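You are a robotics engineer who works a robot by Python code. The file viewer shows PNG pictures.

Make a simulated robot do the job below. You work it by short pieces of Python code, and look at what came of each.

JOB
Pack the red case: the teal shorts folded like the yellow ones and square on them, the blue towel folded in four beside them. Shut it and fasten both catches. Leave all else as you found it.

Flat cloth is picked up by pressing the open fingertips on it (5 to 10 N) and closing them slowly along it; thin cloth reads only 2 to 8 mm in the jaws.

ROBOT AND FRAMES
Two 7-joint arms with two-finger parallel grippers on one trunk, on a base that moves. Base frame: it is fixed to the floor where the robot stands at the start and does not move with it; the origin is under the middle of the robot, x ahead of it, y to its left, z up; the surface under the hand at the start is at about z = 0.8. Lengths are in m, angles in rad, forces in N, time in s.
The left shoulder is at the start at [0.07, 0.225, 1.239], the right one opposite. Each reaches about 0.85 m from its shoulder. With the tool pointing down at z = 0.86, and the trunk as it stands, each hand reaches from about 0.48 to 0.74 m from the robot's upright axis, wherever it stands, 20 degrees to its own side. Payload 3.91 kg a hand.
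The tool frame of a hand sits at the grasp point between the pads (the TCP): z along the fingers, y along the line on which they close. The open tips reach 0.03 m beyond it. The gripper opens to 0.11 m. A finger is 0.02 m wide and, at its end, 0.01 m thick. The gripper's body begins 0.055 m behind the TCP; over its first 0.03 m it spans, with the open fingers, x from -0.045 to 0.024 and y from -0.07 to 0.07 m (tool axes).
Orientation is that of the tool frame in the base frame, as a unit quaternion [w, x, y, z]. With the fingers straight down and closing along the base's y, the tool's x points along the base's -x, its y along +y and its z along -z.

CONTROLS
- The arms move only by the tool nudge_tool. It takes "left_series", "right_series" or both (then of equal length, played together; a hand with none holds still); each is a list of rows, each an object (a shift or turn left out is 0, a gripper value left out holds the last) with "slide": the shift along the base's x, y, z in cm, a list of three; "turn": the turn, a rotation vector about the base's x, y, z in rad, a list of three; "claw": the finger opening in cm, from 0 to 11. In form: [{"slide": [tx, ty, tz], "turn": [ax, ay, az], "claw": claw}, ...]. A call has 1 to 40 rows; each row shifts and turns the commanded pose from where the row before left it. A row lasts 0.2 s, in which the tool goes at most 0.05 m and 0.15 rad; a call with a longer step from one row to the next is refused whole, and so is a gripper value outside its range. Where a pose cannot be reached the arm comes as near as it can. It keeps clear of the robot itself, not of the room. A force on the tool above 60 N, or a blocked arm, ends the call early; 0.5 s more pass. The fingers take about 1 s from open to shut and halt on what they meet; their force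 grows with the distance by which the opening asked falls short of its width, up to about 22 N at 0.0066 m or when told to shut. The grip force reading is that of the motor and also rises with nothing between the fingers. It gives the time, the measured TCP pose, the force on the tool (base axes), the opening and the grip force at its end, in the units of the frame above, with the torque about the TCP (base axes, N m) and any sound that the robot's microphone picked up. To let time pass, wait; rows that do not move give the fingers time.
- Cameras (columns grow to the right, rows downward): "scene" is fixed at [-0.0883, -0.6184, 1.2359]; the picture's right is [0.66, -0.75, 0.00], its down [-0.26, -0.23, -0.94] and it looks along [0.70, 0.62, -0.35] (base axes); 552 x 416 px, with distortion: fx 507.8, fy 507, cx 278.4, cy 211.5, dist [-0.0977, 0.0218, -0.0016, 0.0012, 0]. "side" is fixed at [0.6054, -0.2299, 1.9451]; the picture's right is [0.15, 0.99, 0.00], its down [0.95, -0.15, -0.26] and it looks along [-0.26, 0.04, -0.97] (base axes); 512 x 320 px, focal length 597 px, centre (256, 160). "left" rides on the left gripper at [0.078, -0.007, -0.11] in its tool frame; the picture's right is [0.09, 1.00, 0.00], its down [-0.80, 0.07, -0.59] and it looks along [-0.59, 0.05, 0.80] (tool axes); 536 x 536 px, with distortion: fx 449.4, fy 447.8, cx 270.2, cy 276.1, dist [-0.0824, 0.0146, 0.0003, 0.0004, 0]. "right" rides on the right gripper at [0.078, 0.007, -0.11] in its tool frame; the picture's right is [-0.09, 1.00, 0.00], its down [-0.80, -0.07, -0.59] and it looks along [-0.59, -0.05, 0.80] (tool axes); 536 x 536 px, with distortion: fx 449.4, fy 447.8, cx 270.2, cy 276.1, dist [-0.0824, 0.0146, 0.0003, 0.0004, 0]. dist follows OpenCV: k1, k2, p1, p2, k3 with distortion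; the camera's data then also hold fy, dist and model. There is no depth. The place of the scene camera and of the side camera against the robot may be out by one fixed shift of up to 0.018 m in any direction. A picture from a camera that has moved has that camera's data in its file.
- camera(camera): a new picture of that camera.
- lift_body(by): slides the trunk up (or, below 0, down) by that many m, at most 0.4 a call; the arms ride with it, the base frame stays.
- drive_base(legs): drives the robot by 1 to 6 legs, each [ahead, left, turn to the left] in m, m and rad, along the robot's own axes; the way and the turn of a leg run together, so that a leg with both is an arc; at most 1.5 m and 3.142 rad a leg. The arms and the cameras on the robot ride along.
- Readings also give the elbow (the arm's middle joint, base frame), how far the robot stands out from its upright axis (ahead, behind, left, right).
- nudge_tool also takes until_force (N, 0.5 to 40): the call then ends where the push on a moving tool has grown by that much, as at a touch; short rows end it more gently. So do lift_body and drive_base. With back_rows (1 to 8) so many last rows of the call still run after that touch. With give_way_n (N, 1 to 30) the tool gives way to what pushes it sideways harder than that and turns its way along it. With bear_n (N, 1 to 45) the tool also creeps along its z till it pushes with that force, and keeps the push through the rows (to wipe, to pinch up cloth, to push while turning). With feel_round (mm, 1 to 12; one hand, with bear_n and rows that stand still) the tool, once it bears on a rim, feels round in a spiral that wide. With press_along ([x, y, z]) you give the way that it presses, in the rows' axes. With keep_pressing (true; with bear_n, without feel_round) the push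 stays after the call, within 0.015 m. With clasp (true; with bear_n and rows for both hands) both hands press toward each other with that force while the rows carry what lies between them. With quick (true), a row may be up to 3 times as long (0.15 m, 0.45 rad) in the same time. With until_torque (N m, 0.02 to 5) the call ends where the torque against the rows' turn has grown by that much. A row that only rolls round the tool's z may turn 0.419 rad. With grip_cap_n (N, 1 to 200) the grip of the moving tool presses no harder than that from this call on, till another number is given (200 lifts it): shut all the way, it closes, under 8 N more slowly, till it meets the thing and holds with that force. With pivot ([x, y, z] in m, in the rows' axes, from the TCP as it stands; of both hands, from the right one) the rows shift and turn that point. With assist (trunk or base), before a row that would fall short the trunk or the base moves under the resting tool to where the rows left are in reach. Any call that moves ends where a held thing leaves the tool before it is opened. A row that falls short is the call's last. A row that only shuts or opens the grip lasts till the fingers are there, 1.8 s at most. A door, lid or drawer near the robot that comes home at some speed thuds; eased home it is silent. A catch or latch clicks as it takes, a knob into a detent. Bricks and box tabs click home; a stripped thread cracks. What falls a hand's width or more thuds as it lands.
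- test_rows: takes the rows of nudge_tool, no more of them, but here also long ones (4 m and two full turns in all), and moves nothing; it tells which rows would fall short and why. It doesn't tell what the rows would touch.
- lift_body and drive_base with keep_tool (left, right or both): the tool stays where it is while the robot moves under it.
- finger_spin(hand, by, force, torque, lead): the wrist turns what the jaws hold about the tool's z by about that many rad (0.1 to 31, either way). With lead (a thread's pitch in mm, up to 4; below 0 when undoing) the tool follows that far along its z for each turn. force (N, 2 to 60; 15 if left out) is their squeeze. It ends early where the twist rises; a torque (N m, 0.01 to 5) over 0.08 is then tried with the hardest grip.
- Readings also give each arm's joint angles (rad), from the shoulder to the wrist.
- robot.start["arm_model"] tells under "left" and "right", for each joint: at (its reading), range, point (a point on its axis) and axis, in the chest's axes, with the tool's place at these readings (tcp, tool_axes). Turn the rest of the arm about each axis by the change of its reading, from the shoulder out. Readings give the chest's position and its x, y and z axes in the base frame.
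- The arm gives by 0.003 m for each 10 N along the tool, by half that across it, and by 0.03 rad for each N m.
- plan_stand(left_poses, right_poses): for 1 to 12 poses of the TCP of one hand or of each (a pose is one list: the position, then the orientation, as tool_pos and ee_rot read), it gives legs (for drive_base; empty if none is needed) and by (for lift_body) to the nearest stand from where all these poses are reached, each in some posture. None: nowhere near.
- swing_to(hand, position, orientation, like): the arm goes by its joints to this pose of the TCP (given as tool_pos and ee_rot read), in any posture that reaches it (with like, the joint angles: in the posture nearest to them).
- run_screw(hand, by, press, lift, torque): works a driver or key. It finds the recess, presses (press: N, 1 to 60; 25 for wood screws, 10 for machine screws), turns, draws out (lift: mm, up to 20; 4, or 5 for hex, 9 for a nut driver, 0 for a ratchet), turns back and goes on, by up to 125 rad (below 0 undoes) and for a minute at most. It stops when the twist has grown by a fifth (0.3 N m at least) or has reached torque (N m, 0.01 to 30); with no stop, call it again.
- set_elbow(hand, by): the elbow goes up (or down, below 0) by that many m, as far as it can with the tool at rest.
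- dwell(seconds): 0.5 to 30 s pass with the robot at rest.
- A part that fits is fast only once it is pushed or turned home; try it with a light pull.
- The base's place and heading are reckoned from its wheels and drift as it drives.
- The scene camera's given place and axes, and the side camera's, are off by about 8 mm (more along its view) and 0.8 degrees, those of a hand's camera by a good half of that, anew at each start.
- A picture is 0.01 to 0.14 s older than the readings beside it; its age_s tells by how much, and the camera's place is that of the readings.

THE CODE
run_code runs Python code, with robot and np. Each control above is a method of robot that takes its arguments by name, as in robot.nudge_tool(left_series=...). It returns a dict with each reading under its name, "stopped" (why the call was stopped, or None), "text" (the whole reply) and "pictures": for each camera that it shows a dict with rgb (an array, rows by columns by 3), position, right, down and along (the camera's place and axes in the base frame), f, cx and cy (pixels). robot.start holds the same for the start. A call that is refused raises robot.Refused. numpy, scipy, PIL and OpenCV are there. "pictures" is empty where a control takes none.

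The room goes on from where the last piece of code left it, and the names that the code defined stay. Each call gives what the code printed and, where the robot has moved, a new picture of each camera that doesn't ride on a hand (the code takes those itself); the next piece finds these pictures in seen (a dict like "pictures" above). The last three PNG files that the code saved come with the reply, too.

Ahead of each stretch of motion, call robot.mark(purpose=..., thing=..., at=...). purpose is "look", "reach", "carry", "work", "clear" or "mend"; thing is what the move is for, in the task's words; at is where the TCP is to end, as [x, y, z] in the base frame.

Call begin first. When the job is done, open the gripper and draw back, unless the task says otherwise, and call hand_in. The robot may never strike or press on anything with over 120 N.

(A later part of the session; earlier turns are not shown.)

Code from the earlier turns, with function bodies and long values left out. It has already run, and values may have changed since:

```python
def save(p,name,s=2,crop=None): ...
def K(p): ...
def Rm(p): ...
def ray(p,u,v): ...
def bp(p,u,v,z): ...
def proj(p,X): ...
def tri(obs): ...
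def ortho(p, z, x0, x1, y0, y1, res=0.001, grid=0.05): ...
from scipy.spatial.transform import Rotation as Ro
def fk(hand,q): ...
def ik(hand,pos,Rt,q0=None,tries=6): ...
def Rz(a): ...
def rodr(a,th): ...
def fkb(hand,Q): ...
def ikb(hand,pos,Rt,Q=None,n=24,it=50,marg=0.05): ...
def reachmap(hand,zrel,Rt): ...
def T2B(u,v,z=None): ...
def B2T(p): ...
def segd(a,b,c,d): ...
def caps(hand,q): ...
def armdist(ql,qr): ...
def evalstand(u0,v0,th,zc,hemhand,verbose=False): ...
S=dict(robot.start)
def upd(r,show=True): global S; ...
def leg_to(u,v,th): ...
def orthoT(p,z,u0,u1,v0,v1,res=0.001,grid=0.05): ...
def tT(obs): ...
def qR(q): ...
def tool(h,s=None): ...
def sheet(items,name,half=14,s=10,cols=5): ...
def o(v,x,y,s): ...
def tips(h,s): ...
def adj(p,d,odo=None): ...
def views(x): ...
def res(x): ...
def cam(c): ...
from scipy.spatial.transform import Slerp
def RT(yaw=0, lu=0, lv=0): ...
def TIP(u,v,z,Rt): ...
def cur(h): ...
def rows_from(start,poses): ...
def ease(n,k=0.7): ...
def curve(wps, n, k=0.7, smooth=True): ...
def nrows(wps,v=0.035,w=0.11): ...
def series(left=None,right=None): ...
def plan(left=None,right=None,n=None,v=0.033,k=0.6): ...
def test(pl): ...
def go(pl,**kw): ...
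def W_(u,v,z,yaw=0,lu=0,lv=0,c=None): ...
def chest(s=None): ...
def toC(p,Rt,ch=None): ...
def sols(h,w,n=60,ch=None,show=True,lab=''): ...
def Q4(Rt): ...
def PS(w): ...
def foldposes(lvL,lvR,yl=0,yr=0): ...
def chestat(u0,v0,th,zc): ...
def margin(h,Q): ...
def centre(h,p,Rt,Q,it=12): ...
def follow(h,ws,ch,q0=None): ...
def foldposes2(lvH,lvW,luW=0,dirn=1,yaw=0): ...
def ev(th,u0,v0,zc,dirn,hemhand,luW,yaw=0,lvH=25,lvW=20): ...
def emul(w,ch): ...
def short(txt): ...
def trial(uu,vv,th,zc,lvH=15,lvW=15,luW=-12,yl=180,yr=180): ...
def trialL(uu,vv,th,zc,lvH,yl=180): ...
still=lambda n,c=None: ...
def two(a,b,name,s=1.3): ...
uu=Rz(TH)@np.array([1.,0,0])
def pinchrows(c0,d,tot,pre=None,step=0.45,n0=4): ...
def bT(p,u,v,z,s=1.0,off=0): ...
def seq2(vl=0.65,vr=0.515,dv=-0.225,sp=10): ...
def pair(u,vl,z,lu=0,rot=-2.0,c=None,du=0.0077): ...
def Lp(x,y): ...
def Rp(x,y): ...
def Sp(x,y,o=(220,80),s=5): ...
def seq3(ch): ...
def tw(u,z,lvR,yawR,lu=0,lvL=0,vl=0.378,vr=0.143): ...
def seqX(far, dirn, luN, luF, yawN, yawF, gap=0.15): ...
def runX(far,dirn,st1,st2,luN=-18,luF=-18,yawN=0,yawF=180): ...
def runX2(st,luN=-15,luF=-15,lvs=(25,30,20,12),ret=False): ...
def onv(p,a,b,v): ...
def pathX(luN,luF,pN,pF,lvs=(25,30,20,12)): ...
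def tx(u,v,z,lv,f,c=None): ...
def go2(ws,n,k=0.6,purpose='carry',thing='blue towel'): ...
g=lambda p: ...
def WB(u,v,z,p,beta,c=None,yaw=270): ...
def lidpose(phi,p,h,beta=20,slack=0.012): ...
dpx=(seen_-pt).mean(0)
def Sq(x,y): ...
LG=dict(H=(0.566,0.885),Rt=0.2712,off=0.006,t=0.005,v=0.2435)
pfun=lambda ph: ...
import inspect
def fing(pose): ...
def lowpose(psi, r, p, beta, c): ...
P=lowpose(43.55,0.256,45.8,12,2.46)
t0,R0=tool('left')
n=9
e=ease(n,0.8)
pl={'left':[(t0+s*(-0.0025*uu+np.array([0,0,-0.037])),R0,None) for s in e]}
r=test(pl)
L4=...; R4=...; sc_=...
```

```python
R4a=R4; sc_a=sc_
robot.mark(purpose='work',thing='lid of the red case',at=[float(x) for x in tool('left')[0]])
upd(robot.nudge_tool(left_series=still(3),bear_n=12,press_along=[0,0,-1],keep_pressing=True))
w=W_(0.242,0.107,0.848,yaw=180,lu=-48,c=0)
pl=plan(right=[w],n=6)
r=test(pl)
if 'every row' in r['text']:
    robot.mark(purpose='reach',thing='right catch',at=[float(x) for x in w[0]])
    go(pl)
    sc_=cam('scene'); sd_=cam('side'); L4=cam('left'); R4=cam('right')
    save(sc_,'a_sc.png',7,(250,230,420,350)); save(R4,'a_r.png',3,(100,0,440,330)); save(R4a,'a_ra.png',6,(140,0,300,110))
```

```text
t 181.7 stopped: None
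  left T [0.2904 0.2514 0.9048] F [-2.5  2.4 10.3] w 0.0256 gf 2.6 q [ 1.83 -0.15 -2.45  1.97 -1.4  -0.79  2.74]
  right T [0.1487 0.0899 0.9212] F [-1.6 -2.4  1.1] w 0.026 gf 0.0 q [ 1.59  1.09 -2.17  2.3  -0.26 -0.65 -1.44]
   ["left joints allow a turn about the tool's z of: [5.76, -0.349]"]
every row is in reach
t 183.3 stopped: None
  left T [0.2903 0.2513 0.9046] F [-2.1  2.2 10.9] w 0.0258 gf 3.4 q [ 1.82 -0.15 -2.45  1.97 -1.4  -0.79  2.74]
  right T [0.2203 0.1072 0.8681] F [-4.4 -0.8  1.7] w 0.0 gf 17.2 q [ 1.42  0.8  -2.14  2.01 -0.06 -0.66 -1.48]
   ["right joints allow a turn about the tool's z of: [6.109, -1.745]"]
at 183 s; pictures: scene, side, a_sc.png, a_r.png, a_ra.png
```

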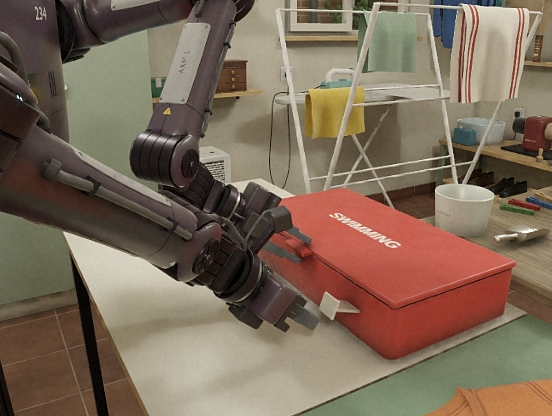

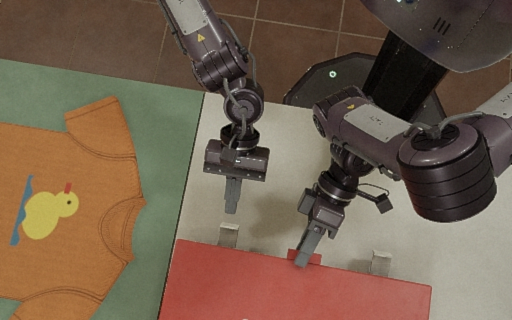

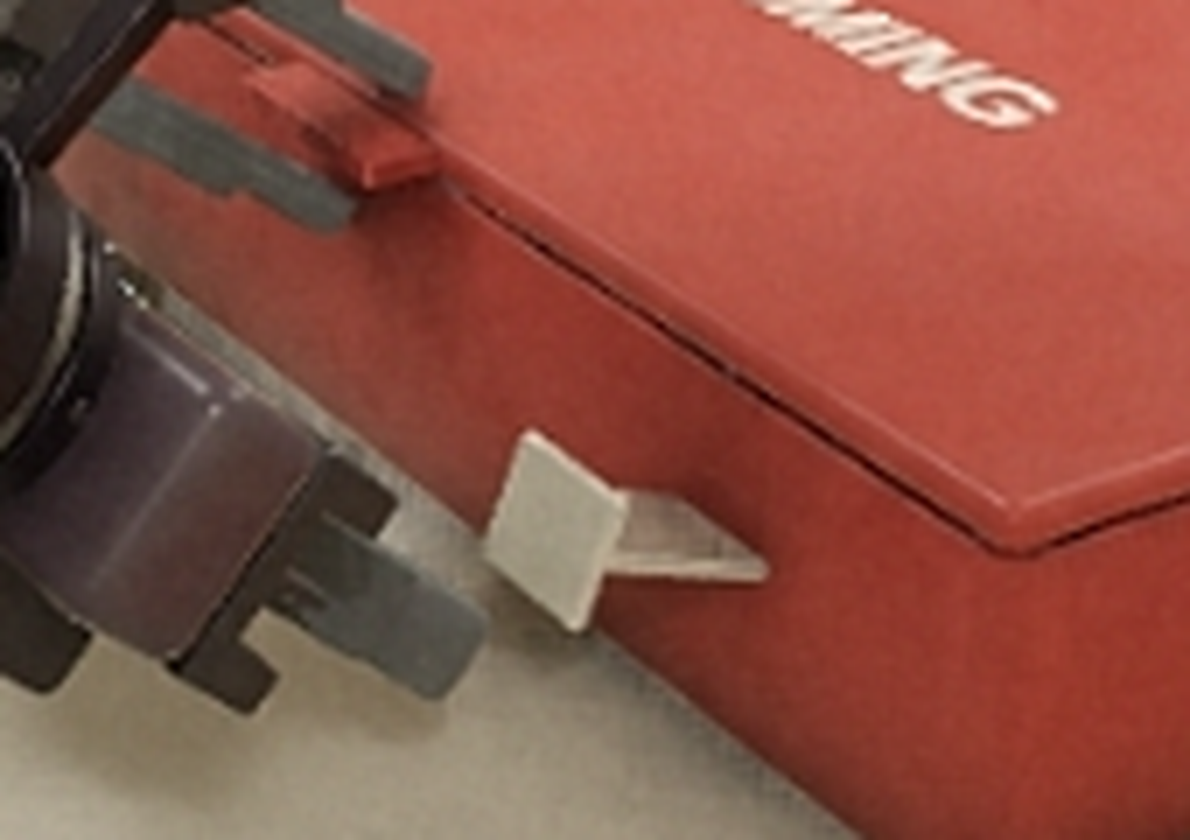

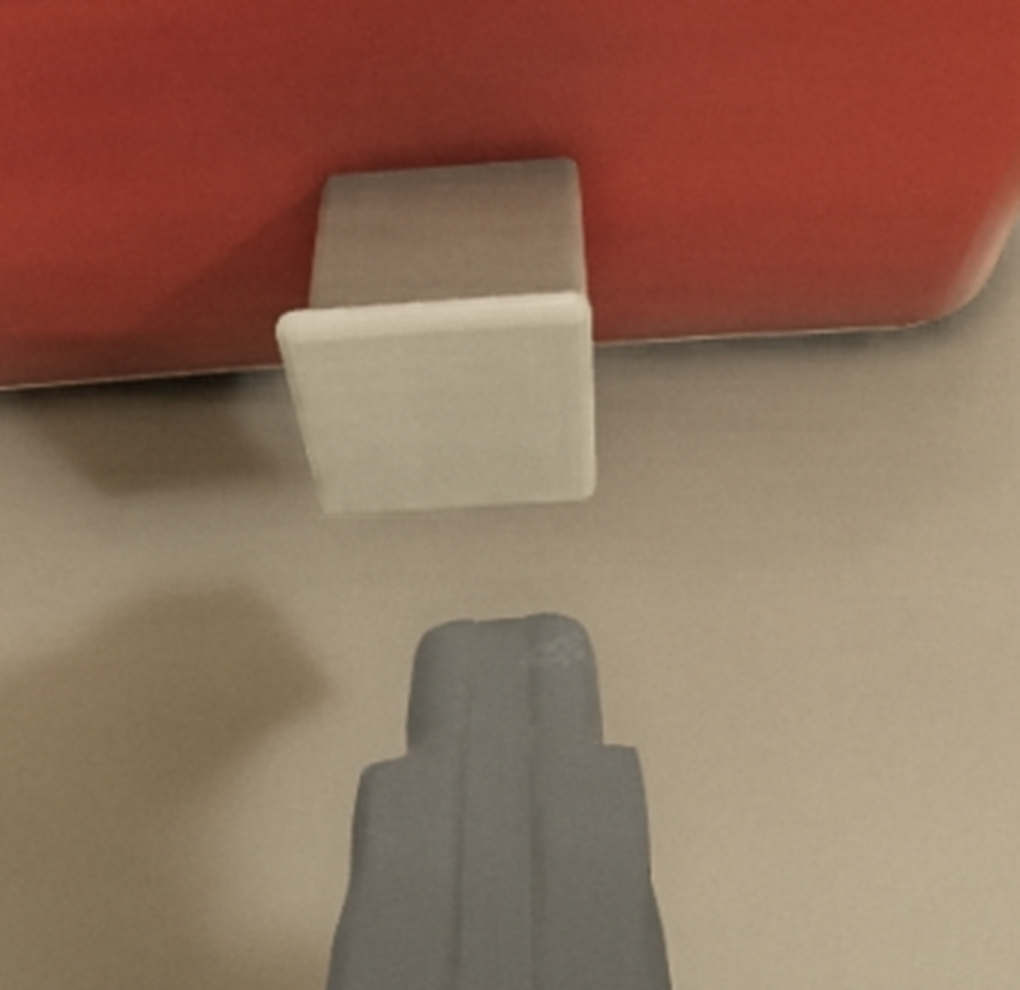

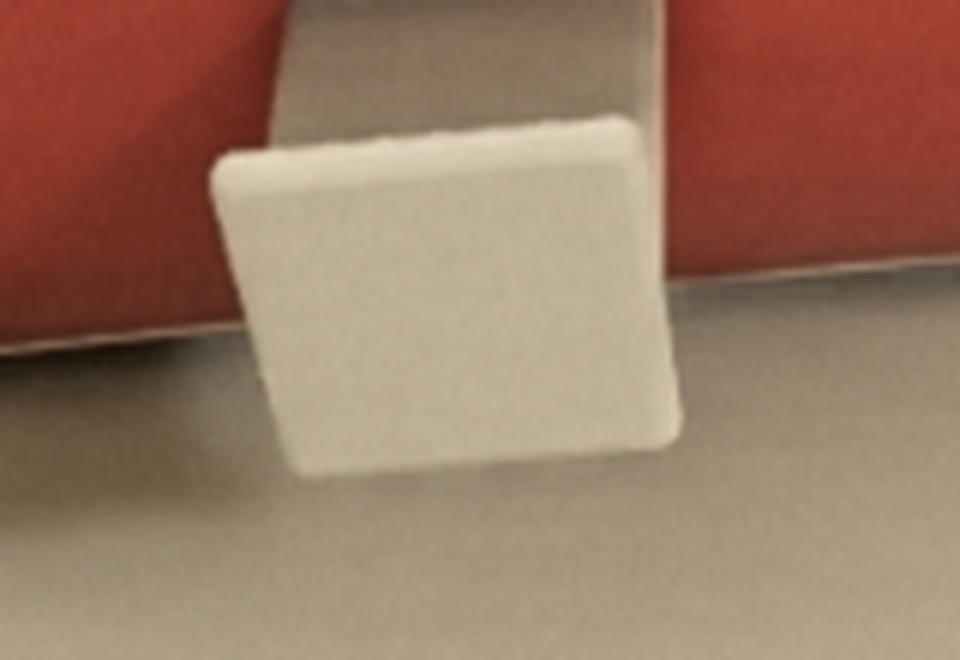

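```python
A=lambda x,y:(R4a,140+(x+.5)/6-.5,(y+.5)/6-.5)
B=lambda x,y:(R4,100+(x+.5)/3-.5,(y+.5)/3-.5)
C=lambda x,y:(sc_,250+(x+.5)/7-.5,230+(y+.5)/7-.5)
print(dpx)
C2=lambda x,y:(sc_,250+(x+.5)/7-.5-dpx[0],230+(y+.5)/7-.5-dpx[1])
pts={'topL':((209,170),(276,322),(527,432)),'topR':((640,130),(588,302),(622,497)),'botL':((295,478),(326,515),(482,548)),'botR':((686,446),(596,497),(578,634))}
for k,(a,b,c) in pts.items():
    print(k,'hand',tT([A(*a),B(*b)]),'\n   +scene',tT([B(*b),C(*c)]),'\n   +scene-dpx',tT([B(*b),C2(*c)]))
print('pivR',tT([B(576,158),C(768,568)]),tT([B(576,158),C2(768,568)]))
print('pivL',tT([B(328,176),C(675,495)]),tT([B(328,176),C2(675,495)]))
# fingertip check in scene
t,Rt=tool('right')
for sx in (1,-1):
    X=t+0.03*Rt[:,2]+sx*0.01*Rt[:,0]
    for sy in (1,-1):
        Y=X+sy*0.01*Rt[:,1]
        try: print(B2T(Y).round(4),(np.array(proj(sc_,Y)).ravel()[:2]-[250,230])*7,(np.array(proj(R4,Y)).ravel()[:2]-[100,0])*3)
        except Exception as e: print(e)
print('wall foot',bT(R4,*B(0,388)[1:],0.80),bT(R4,*B(880,328)[1:],0.80))
```

```text
[2.51012356 1.92816351]
topL hand (array([0.2721, 0.1283, 0.8735]), [0.0001, 0.0001]) 
   +scene (array([0.2767, 0.1285, 0.8702]), [0.0021, 0.0021]) 
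   +scene-dpx (array([0.2721, 0.1274, 0.8757]), [0.0013, 0.0013])
topR hand (array([0.2718, 0.0949, 0.8727]), [0.0, 0.0]) 
   +scene (array([0.2751, 0.0942, 0.8718]), [0.0024, 0.0024]) 
   +scene-dpx (array([0.2714, 0.0946, 0.8762]), [0.0017, 0.0017])
botL hand (array([0.2615, 0.1282, 0.8476]), [0.0001, 0.0001]) 
   +scene (array([0.2645, 0.1274, 0.8469]), [0.0026, 0.0026]) 
   +scene-dpx (array([0.2608, 0.1268, 0.8521]), [0.0014, 0.0014])
botR hand (array([0.2626, 0.0948, 0.8446]), [0.0, 0.0]) 
   +scene (array([0.2652, 0.094 , 0.8437]), [0.0022, 0.0022]) 
   +scene-dpx (array([0.2621, 0.0944, 0.8481]), [0.0012, 0.0012])
pivR (array([0.315 , 0.0936, 0.8434]), [0.0015, 0.0015]) (array([0.3106, 0.0939, 0.8482]), [0.0011, 0.0011])
pivL (array([0.3163, 0.1274, 0.8434]), [0.002, 0.002]) (array([0.311 , 0.1264, 0.8492]), [0.0015, 0.0015])
[0.2493 0.0972 0.8555] [492.59239292 600.09078999] [581.87996302 562.65418488]
[0.2492 0.1172 0.8555] [435.43459883 555.58557542] [407.53004599 576.11051452]
[0.2359 0.0971 0.8406] [435.44383064 683.39204403] [590.78950437 711.47308303]
[0.2359 0.1171 0.8406] [379.47471039 637.03151075] [428.43837626 723.04843347]
wall foot [0.313  0.1927 0.8   ] [0.3101 0.0449 0.8   ]
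at 183 s; pictures: none, as the robot has not moved
```

```python
def catchpose(ang,piv,v,lu,du=0,Rh=0.050,d=0.009,lv=0,yaw=180):
    a=np.radians(ang);heel=np.array([piv[0]-Rh*np.cos(a)+du,piv[1]+Rh*np.sin(a)])
    p=np.radians(-lu);x=np.array([np.cos(p),np.sin(p)]);z=np.array([np.sin(p),-np.cos(p)])
    tip=heel-0.01*x+d*z
    return W_(tip[0],v,tip[1],yaw=yaw,lu=lu,lv=lv)
piv=(0.3115,0.848)
wps=[W_(0.256,0.111,0.8325,yaw=180,lu=-48)]+[catchpose(a,piv,0.111,-48+10*a/70) for a in (0,10,20,30,40,50,60,70)]+[catchpose(70,piv,0.111,-38,du=0.016)]
for w in wps: print(B2T(w[0]+0.03*w[1][:,2]).round(4))
pl=plan(right=wps,n=20,k=0.2)
r=test(pl)
if 'every row' in r['text']:
    robot.mark(purpose='work',thing='right catch',at=[float(x) for x in wps[-2][0]])
    r=go(pl,until_force=12)
    t,Rt=tool('right');print('tip',B2T(t+0.03*Rt[:,2]).round(4))
    sc_=cam('scene'); sd_=cam('side'); L4=cam('left'); R4=cam('right')
    save(sc_,'a_sc.png',7,(250,220,420,340)); save(R4,'a_r.png',3,(100,60,440,390)); save(sd_,'a_sd.png',3,(130,130,470,320))
```

```text
[0.256  0.111  0.8325]
[0.2615 0.111  0.8345]
[0.2619 0.111  0.8432]
[0.2638 0.111  0.8517]
[0.2672 0.111  0.8596]
[0.2719 0.111  0.8668]
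[0.2777 0.111  0.873 ]
[0.2845 0.111  0.878 ]
[0.2921 0.111  0.8817]
[0.3081 0.111  0.8817]
every row is in reach
t 188.3 stopped: None
  left T [0.2933 0.2505 0.9042] F [ 3.6  0.9 11.6] w 0.0265 gf 4.6 q [ 1.82 -0.15 -2.45  1.96 -1.4  -0.79  2.74]
  right T [0.2868 0.1102 0.9029] F [-9.5  0.6 -2.3] w 0.0 gf 17.0 q [ 1.53  0.58 -1.92  1.8  -0.63 -0.48 -1.1 ]
   ["right joints allow a turn about the tool's z of: [6.109, -2.269]", 'heard: click']
tip [0.3051 0.1103 0.8791]
at 188 s; pictures: scene, side, a_sc.png, a_r.png, a_sd.png
```

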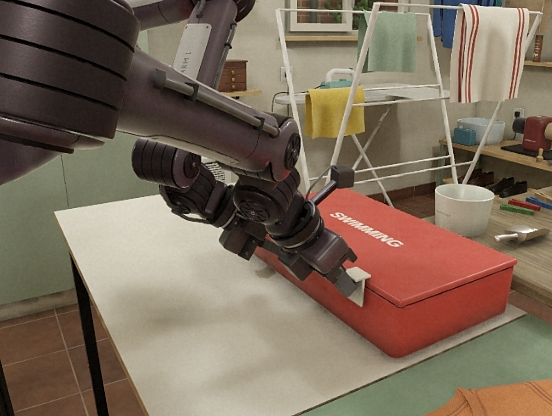

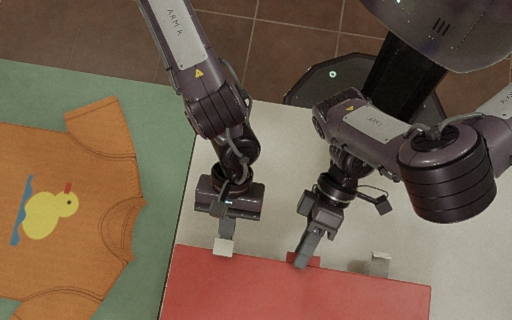

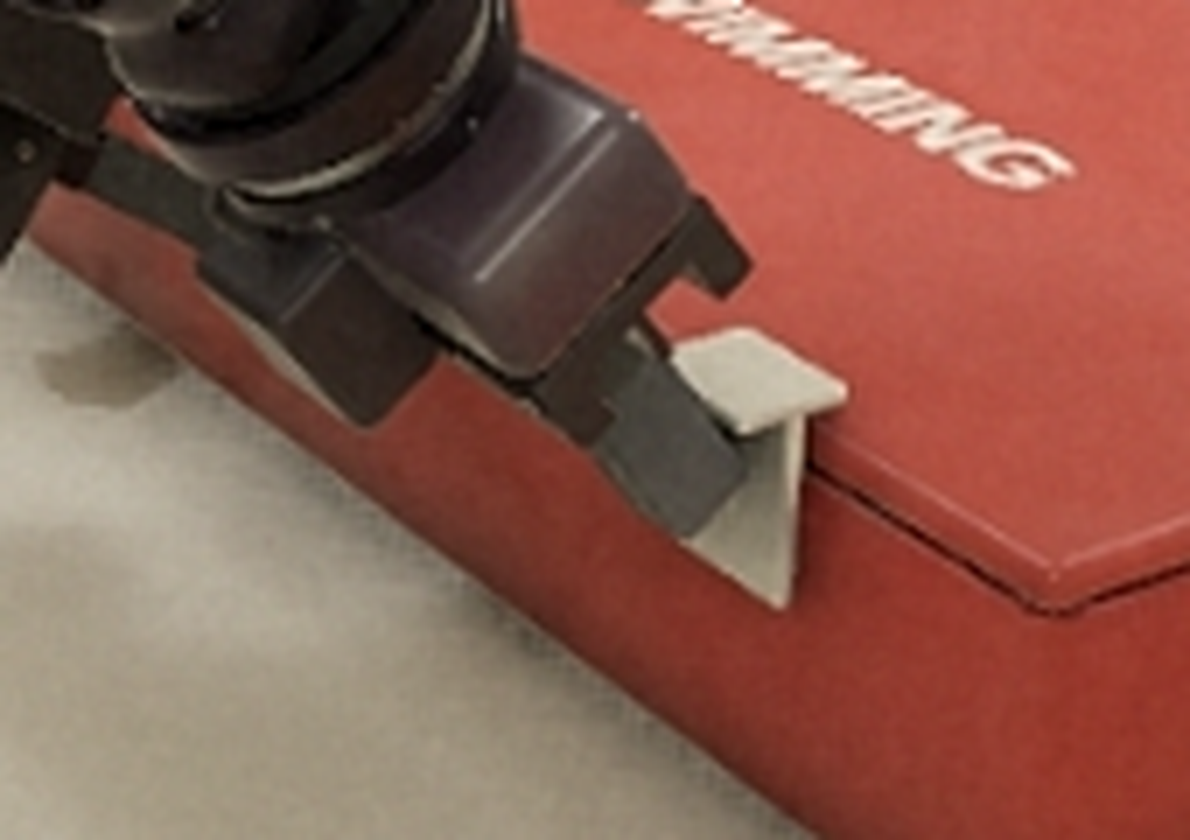

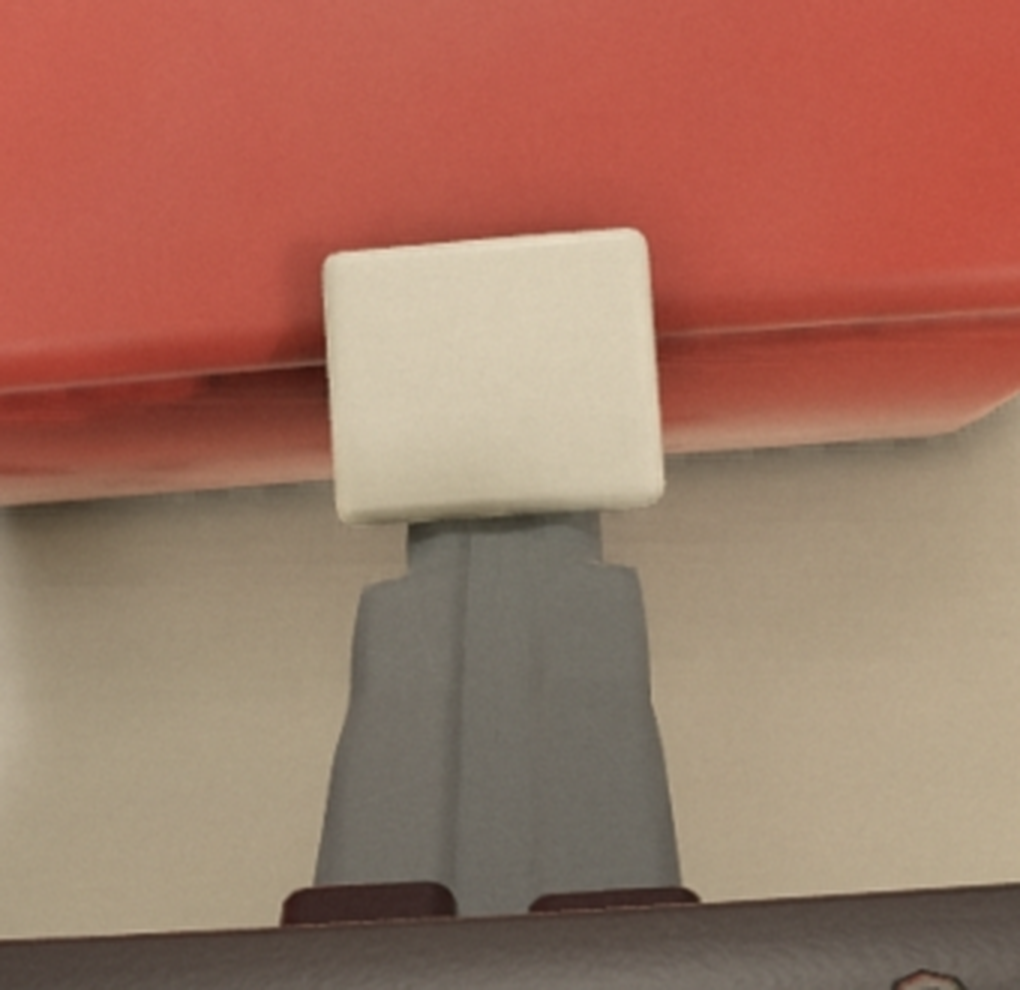

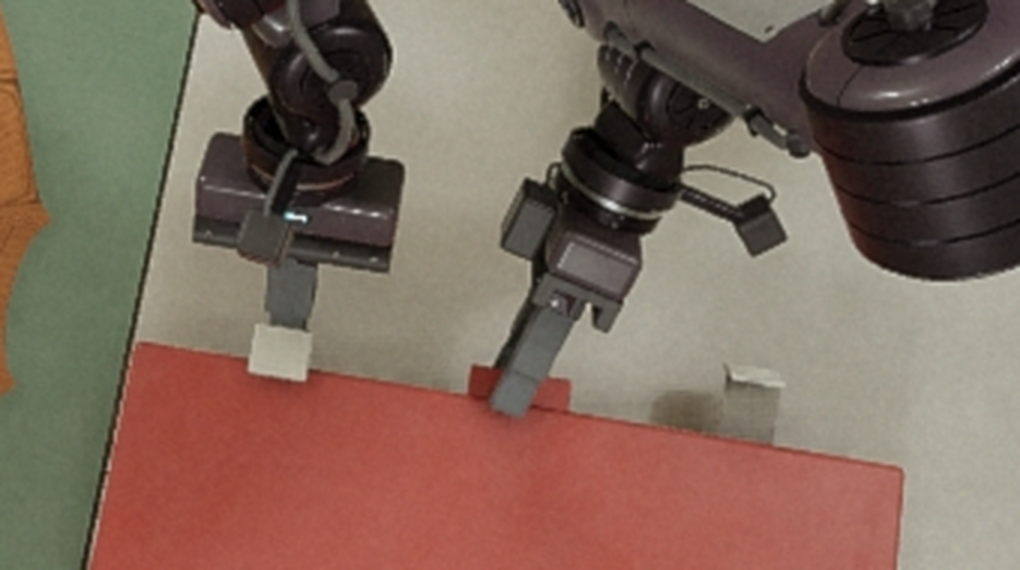

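```python
tl,Rl=tool('left');tr,Rr=tool('right')
Z=np.array([0,0,1.])
pivL=(0.318,0.848);vL=0.391
for yaw in (270,180):
  for lv in (0,12,-12):
    for lu0,lu1 in ((-48,-38),(-40,-32)):
        wa=[(tl-0.03*uu+0.004*Z,Rl,None),W_(0.24,0.32,0.875,yaw=(270+yaw)/2,lu=(lu0-54)/2,lv=(lv+20)/2,c=0),W_(0.245,vL,0.848,yaw=yaw,lu=lu0,lv=lv,c=0)]
        wb=[W_(0.262,vL,0.8325,yaw=yaw,lu=lu0,lv=lv)]+[catchpose(a,pivL,vL,lu0+(lu1-lu0)*a/70,lv=lv,yaw=yaw) for a in (0,20,40,55,70)]
        pl={'left':plan(left=wa)['left']+curve([wa[-1]]+wb,8,0.1)}
        r=robot.test_rows(**series(**pl));print(yaw,lv,lu0,len(pl['left']),r['text'][:260])
```

```text
270 0 -48 16 left hand would fall short: row 4, 5 (row 4: joint 5, 7 at its end (1 is at the shoulder); short by 0.035 m and 0.052 rad; another posture of the arm reaches the last pose; with assist the robot looks for a place from which the rows are in reach)
270 0 -40 16 left hand would fall short: row 4, 5 (row 4: joint 5, 7 at its end (1 is at the shoulder); short by 0.021 m and 0.035 rad; another posture of the arm reaches the last pose; with assist the robot looks for a place from which the rows are in reach)
270 12 -48 16 left hand would fall short: row 3, 4, 5 (row 3: joint 5, 7 at its end (1 is at the shoulder); short by 0.007 m and 0.017 rad; another posture of the arm reaches the last pose; with assist the robot looks for a place from which the rows are in reach)
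270 12 -40 16 left hand would fall short: row 4, 5 (row 4: joint 5, 7 at its end (1 is at the shoulder); short by 0.033 m and 0.052 rad; another posture of the arm reaches the last pose; with assist the robot looks for a place from which the rows are in reach)
270 -12 -48 16 left hand would fall short: row 3, 4, 5 (row 3: the arm would meet the robot's body; short by 0.006 m and 0.017 rad; another posture of the arm reaches the last pose; with assist the robot looks for a place from which the rows are in reach)
270 -12 -40 16 left hand would fall short: row 4 (row 4: joint 5, 7 at its end (1 is at the shoulder); short by 0.012 m and 0.017 rad; another posture of the arm reaches the last pose; with assist the robot looks for a place from which the rows are in reach)
180 0 -48 27 left hand would fall short: row 6, 7, 8, 9 (row 6: the arm would meet the robot's body; short by 0.009 m and 0.07 rad; another posture of the arm reaches the last pose; with assist the robot looks for a place from which the rows are in reach)
180 0 -40 27 every row is in reach
180 12 -48 26 left hand would fall short: row 5, 6, 7, 8, 9 (row 5: the arm would meet the robot's body; short by 0.005 m and 0.035 rad; another posture of the arm reaches the last pose; with assist the robot looks for a place from which the rows are in reach)
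180 12 -40 25 left hand would fall short: row 8, 9, 10, 11 (row 8: the arm would meet the robot's body; short by 0.008 m and 0.052 rad; another posture of the arm reaches the last pose; with assist the robot looks for a place from which the rows are in reach)
180 -12 -48 28 left hand would fall short: row 7, 8, 9 (row 7: the arm would meet the robot's body; short by 0.012 m and 0.105 rad; another posture of the arm reaches the last pose; with assist the robot looks for a place from which the rows are in reach)
180 -12 -40 28 every row is in reach
at 188 s; pictures: scene, side
```

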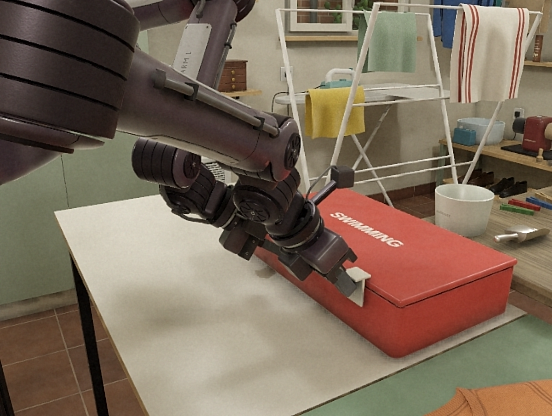

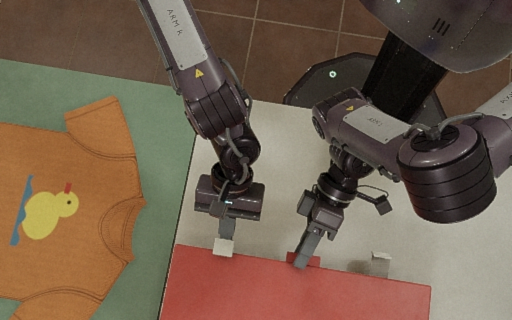

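```python
def mid(a,b,s): return Slerp([0,1],Ro.from_matrix([a,b]))([s]).as_matrix()[0]
tipl=B2T(tl+0.03*Rl[:,2]);print('left tip',tipl)
res=[]
for lv in (0,-10):
  for lu0,lu1 in ((-46,-38),(-42,-35)):
    Rf=RT(270,lu0,lv)
    for s1,s2 in ((0.2,0.9),(0.35,1.0)):
        R1=mid(Rl,Rf,s1);R2=mid(Rl,Rf,s2)
        wa=[(TIP(tipl[0]-0.033,tipl[1]+0.003,tipl[2]+0.004,R1),R1,None),(TIP(0.246,0.325,0.868,R2),R2,0),W_(0.246,vL,0.848,yaw=270,lu=lu0,lv=lv,c=0)]
        wb=[W_(0.262,vL,0.8325,yaw=270,lu=lu0,lv=lv)]+[catchpose(a,pivL,vL,lu0+(lu1-lu0)*a/70,lv=lv,yaw=270) for a in (0,20,40,55,70)]
        wr=[(tr-0.022*uu+0.006*Z,Rr,None),W_(0.295,0.135,0.925,yaw=180,lu=-35,lv=-4),W_(0.35,0.21,0.925,yaw=180,lu=-27,lv=-10),W_(0.365,0.255,0.906,yaw=180,lu=-25,lv=-12)]
        p=plan(left=wa,right=wr,n=12)
        pl={'left':p['left']+curve([wa[-1]]+wb,8,0.1),'right':p['right']+[p['right'][-1]]*8}
        r=robot.test_rows(**series(**pl));print(lv,lu0,s1,s2,r['text'][:200])
```

```text
left tip [0.31704736 0.24265507 0.88757067]
0 -46 0.2 0.9 left hand would fall short: row 8, 9, 11 (row 8: joint 5, 7 at its end (1 is at the shoulder); short by 0.011 m and 0.0 rad; another posture of the arm reaches the last pose; with assist the robot loo
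0 -46 0.35 1.0 left hand would fall short: row 9, 10, 12 (row 9: joint 5, 7 at its end (1 is at the shoulder); short by 0.018 m and 0.0 rad; another posture of the arm reaches the last pose; with assist the robot lo
0 -42 0.2 0.9 every row is in reach
0 -42 0.35 1.0 every row is in reach
-10 -46 0.2 0.9 every row is in reach
-10 -46 0.35 1.0 every row is in reach
-10 -42 0.2 0.9 every row is in reach
-10 -42 0.35 1.0 every row is in reach
at 188 s; pictures: scene, side
```

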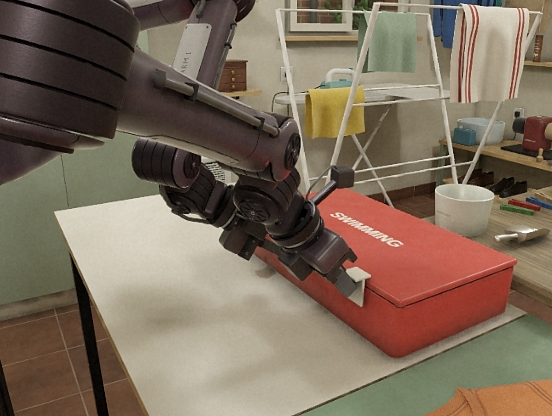

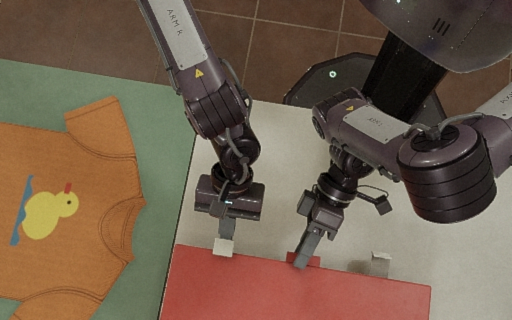

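```python
lu0,lu1=-42,-35
Rf=RT(270,lu0,0);R1=mid(Rl,Rf,0.2);R2=mid(Rl,Rf,0.9)
wa=[(tl-0.010*Rl[:,2]+0.002*Z,Rl,None),(TIP(tipl[0]-0.036,tipl[1]+0.006,tipl[2]+0.008,R1),R1,None),(TIP(0.246,0.325,0.870,R2),R2,0),W_(0.246,vL,0.850,yaw=270,lu=lu0,c=0)]
wr=[(tr-0.022*uu+0.004*Z,Rr,None),W_(0.293,0.135,0.925,yaw=180,lu=-35,lv=-4),W_(0.35,0.21,0.925,yaw=180,lu=-27,lv=-10),W_(0.365,0.255,0.903,yaw=180,lu=-25,lv=-12)]
pl=plan(left=wa,right=wr,n=14,k=0.85)
for a,b in zip(pl['left'],pl['right']): print(B2T(a[0]+0.03*a[1][:,2]).round(3),a[2],B2T(b[0]+0.03*b[1][:,2]).round(3))
r=test(pl)
if 'every row' in r['text']:
    robot.mark(purpose='reach',thing='left catch',at=[float(x) for x in wa[-1][0]])
    r=go(pl)
    sc_=cam('scene'); sd_=cam('side'); L4=cam('left'); R4=cam('right')
    save(sc_,'a_sc.png',4,(180,150,460,370)); two(L4,R4,'a_two.png'); save(sd_,'a_sd.png',3,(130,130,470,320))
```

```text
[0.314 0.244 0.891] None [0.299 0.11  0.879]
[0.309 0.245 0.895] None [0.288 0.109 0.881]
[0.296 0.246 0.896] None [0.283 0.112 0.885]
[0.281 0.248 0.896] None [0.285 0.12  0.902]
[0.274 0.259 0.893] 0 [0.291 0.13  0.922]
[0.265 0.277 0.887] 0 [0.299 0.144 0.925]
[0.256 0.298 0.88 ] 0 [0.313 0.161 0.925]
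[0.248 0.319 0.872] 0 [0.33  0.181 0.925]
[0.243 0.337 0.866] 0 [0.344 0.2   0.925]
[0.242 0.353 0.861] 0 [0.353 0.216 0.924]
[0.243 0.367 0.857] 0 [0.359 0.231 0.918]
[0.244 0.379 0.854] 0 [0.362 0.243 0.911]
[0.245 0.387 0.851] 0 [0.364 0.251 0.906]
[0.246 0.391 0.85 ] 0 [0.365 0.255 0.903]
every row is in reach
t 192.3 stopped: None
  left T [0.2237 0.3917 0.8677] F [-0.9  0.3  2.6] w 0.0 gf 16.0 q [ 1.74 -0.09 -2.48  2.26 -1.48 -0.6   3.04]
  right T [0.3564 0.2506 0.9317] F [-1.3 -2.2  1.3] w 0.0 gf 17.0 q [ 1.55  0.11 -1.77  1.41 -0.9  -0.13 -0.86]
   ["left joints allow a turn about the tool's z of: [5.934, 0.0]", "right joints allow a turn about the tool's z of: [4.712, -2.793]"]
at 192 s; pictures: scene, side, a_sc.png, a_two.png, a_sd.png
```

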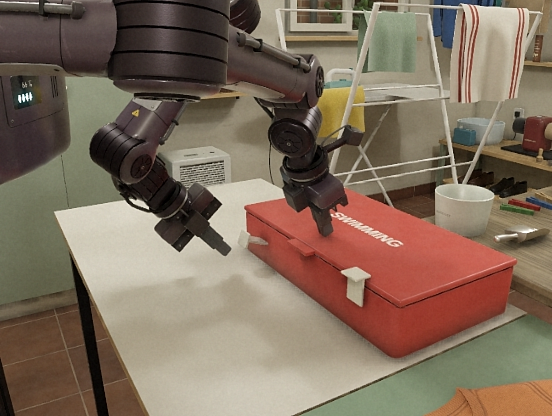

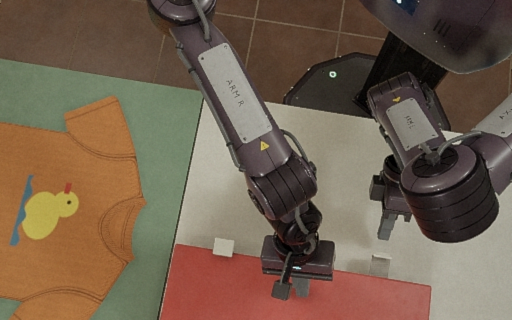

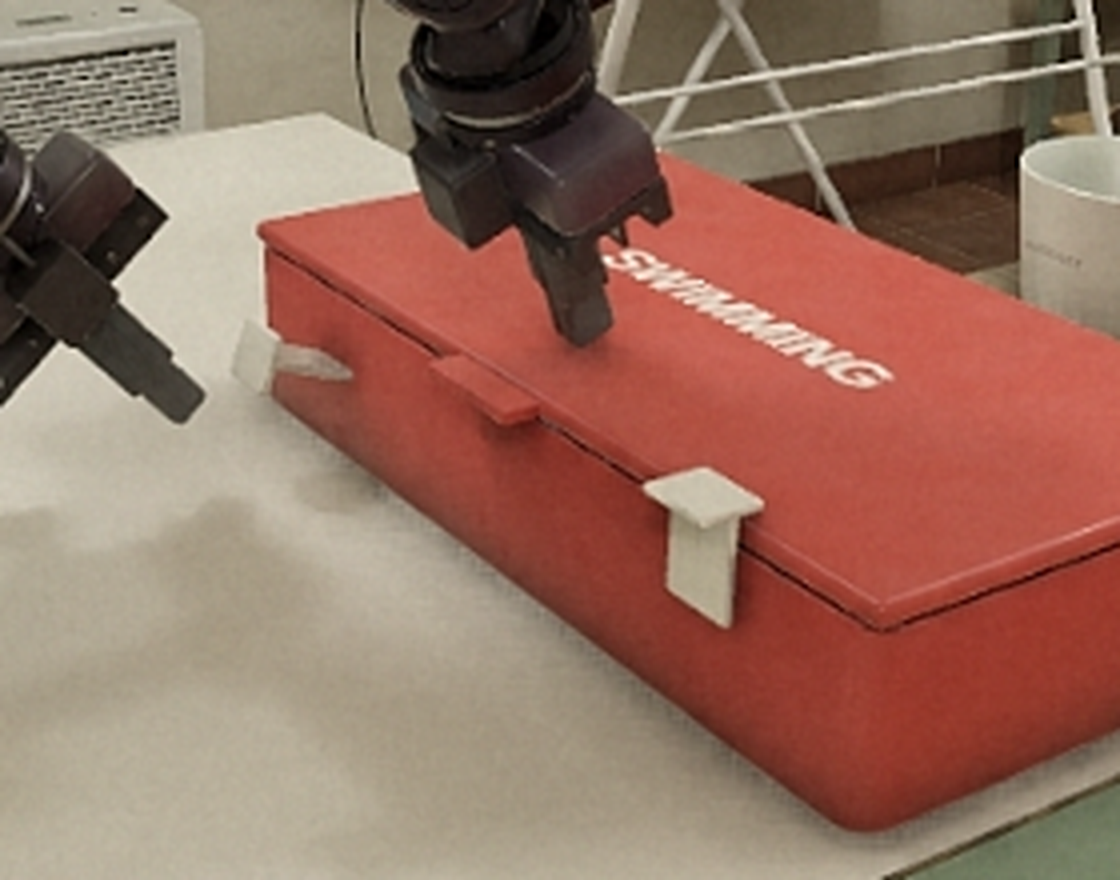

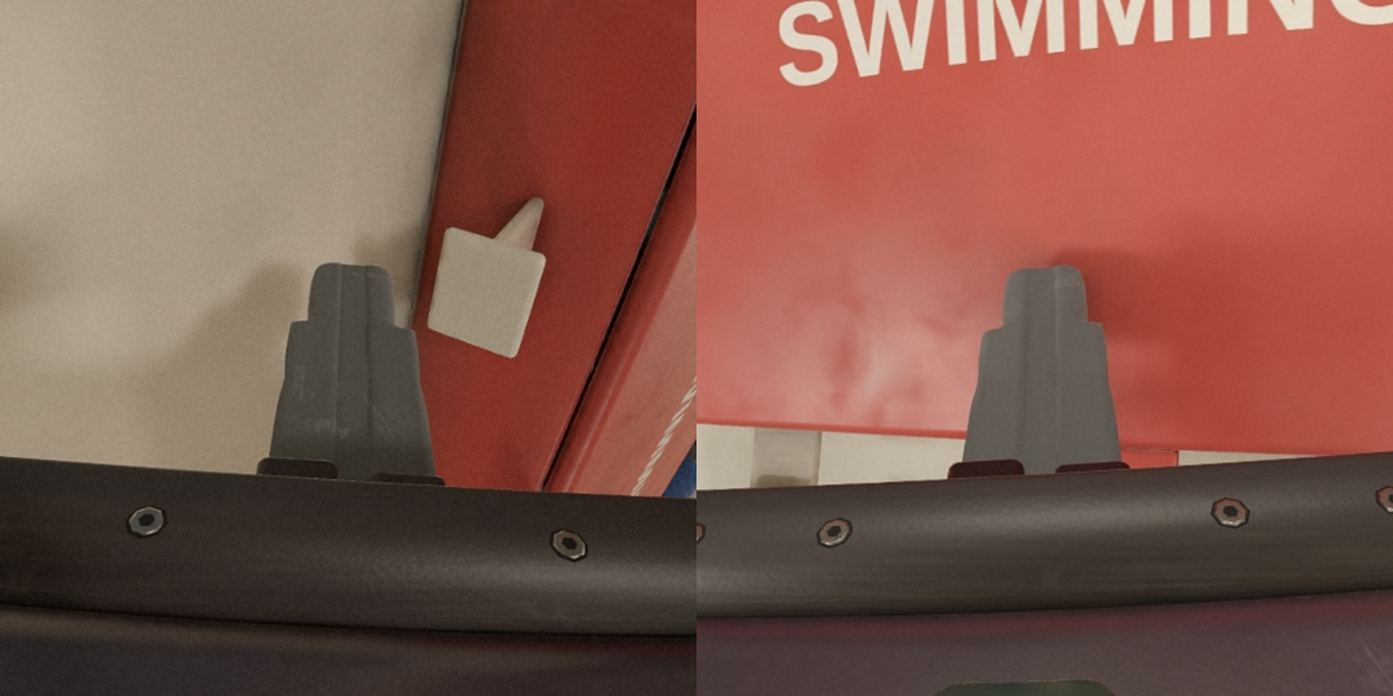

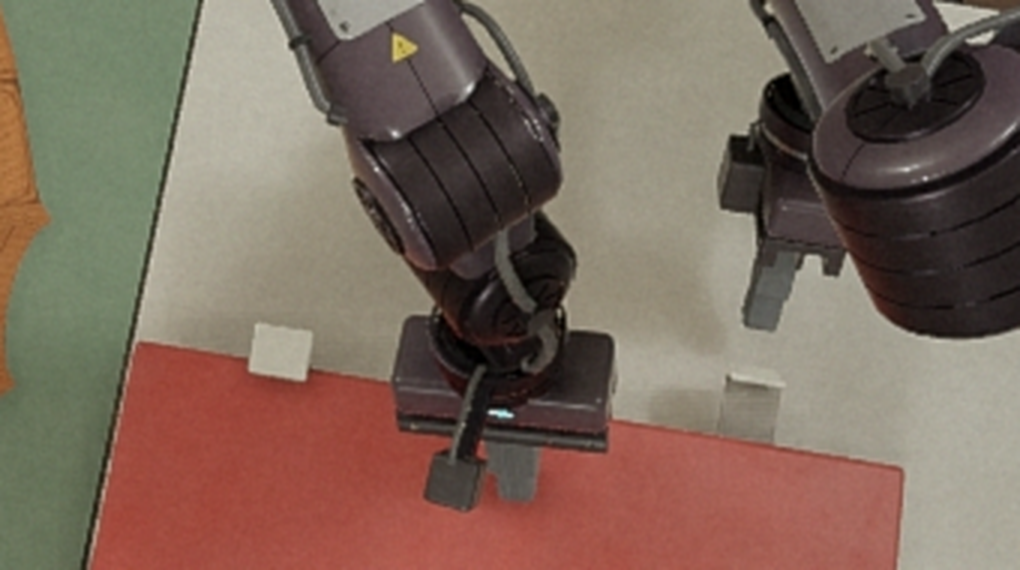

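```python
save(L4,'b.png',6,(300,130,450,290)); save(sc_,'c.png',14,(205,220,280,265))
Cs=lambda x,y:(sc_,180+(x+.5)/4-.5-dpx[0],150+(y+.5)/4-.5-dpx[1])
print('topL',tT([Lp(547,255),Cs(247,319)]));print('topR',tT([Lp(514,359),Cs(278,338)]))
print('botL',tT([Lp(446,226),Cs(232,372)]));print('botR',tT([Lp(428,328),Cs(265,394)]))
print('pivL',tT([Lp(540,197),Cs(318,351)]))
# by known heights (from the right catch)
for nm,(x,y),z in (('topL',(547,255),0.875),('topR',(514,359),0.875),('botL',(446,226),0.848),('botR',(428,328),0.848),('piv',(540,197),0.847)):
    print(nm,bT(L4,x,y,z,1.3))
print('wall foot',bT(L4,463,5,0.80,1.3),bT(L4,416,300,0.80,1.3))
print('gap line',bT(L4,693,112,0.884,1.3),bT(L4,545,487,0.884,1.3))
for h in('left','right'):
    t,Rt=tool(h);print(h,B2T(t+0.03*Rt[:,2]).round(4))
```

```text
topL (array([0.2801, 0.4065, 0.8762]), [0.001, 0.001])
topR (array([0.279 , 0.3734, 0.8774]), [0.0, 0.0])
botL (array([0.2708, 0.4064, 0.85  ]), [0.0001, 0.0001])
botR (array([0.2708, 0.3726, 0.851 ]), [0.0004, 0.0004])
pivL (array([0.3174, 0.4067, 0.8505]), [0.0001, 0.0001])
topL [0.2846 0.4047 0.875 ]
topR [0.2837 0.3699 0.875 ]
botL [0.2736 0.405  0.848 ]
botR [0.2741 0.3698 0.848 ]
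piv [0.3234 0.4044 0.847 ]
wall foot [0.3241 0.4566 0.8   ] [0.3252 0.3395 0.8   ]
gap line [0.3263 0.4416 0.884 ] [0.3279 0.289  0.884 ]
left [0.2434 0.3917 0.845 ]
right [0.369  0.2566 0.9051]
at 192 s; pictures: b.png, c.png
```

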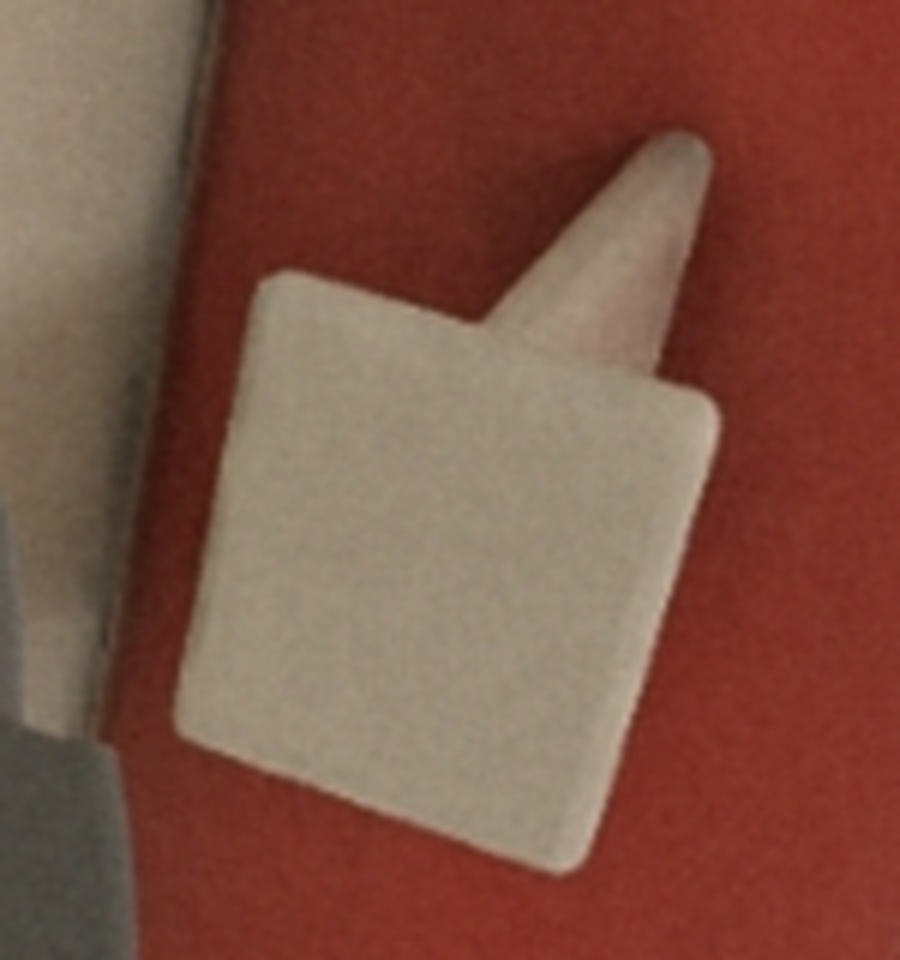

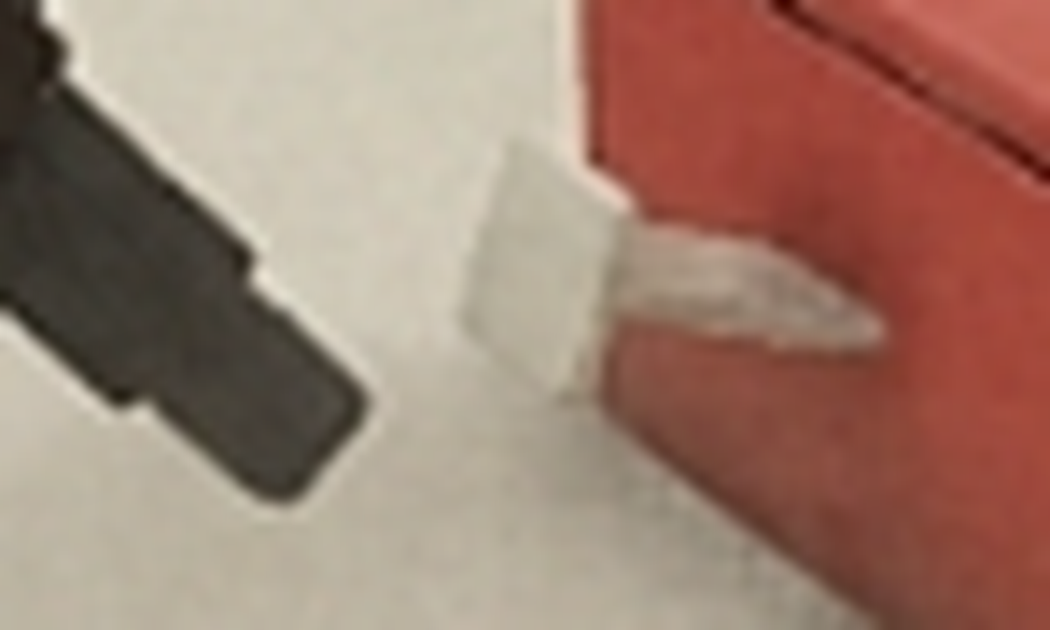

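```python
pivL=(0.320,0.849);vL=0.390
wps=[W_(0.264,vL,0.8325,yaw=270,lu=-41)]+[catchpose(a,pivL,vL,-41+6*a/70,yaw=270) for a in (0,10,20,30,40,50,60,70)]+[catchpose(70,pivL,vL,-35,du=0.011,yaw=270)]
for w in wps: print(B2T(w[0]+0.03*w[1][:,2]).round(4))
pl=plan(left=wps,n=20,k=0.2)
r=test(pl)
if 'every row' in r['text']:
    robot.mark(purpose='work',thing='lid of the red case',at=[float(x) for x in tool('right')[0]-0.009*Z])
    upd(robot.nudge_tool(right_series=still(7),bear_n=16,press_along=[0,0,-1],keep_pressing=True))
    if S['right_force'][2]>9:
        pl=plan(left=wps,n=20,k=0.2)
        robot.mark(purpose='work',thing='left catch',at=[float(x) for x in wps[-1][0]])
        r=go(pl,until_force=12)
    t,Rt=tool('left');print('tip',B2T(t+0.03*Rt[:,2]).round(4))
    sc_=cam('scene'); sd_=cam('side'); L4=cam('left'); R4=cam('right')
    save(sc_,'a_sc.png',4,(180,150,460,370)); two(L4,R4,'a_two.png'); save(sd_,'a_sd.png',3,(130,130,470,320))
```

```text
[0.264  0.39   0.8325]
[0.2684 0.39   0.8356]
[0.2689 0.39   0.8444]
[0.271  0.39   0.8528]
[0.2745 0.39   0.8607]
[0.2793 0.39   0.8679]
[0.2852 0.39   0.8741]
[0.2922 0.39   0.8791]
[0.2999 0.39   0.8829]
[0.3109 0.39   0.8829]
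every row is in reach
t 194.0 stopped: None
  left T [0.2227 0.3915 0.8678] F [-1.   0.9  1.6] w 0.0 gf 15.9 q [ 1.74 -0.09 -2.48  2.26 -1.47 -0.6   3.03]
  right T [0.3561 0.25   0.9286] F [-4.8 -1.8 15.6] w 0.0 gf 17.0 q [ 1.54  0.11 -1.78  1.4  -0.89 -0.13 -0.87]
   ["right joints allow a turn about the tool's z of: [4.712, -2.793]"]
t 198.8 stopped: None
  left T [0.2895 0.3912 0.9076] F [-8.   3.8  3.3] w 0.0 gf 16.1 q [ 1.99  0.36 -2.46  2.3  -1.21 -0.58  2.42]
  right T [0.3583 0.25   0.9286] F [ 0.2 -3.3 14.7] w 0.0 gf 17.1 q [ 1.54  0.11 -1.78  1.4  -0.88 -0.14 -0.87]
   ["left joints allow a turn about the tool's z of: [5.411, -0.698]", 'heard: click']
tip [0.3066 0.3911 0.883 ]
at 199 s; pictures: scene, side, a_sc.png, a_two.png, a_sd.png
```

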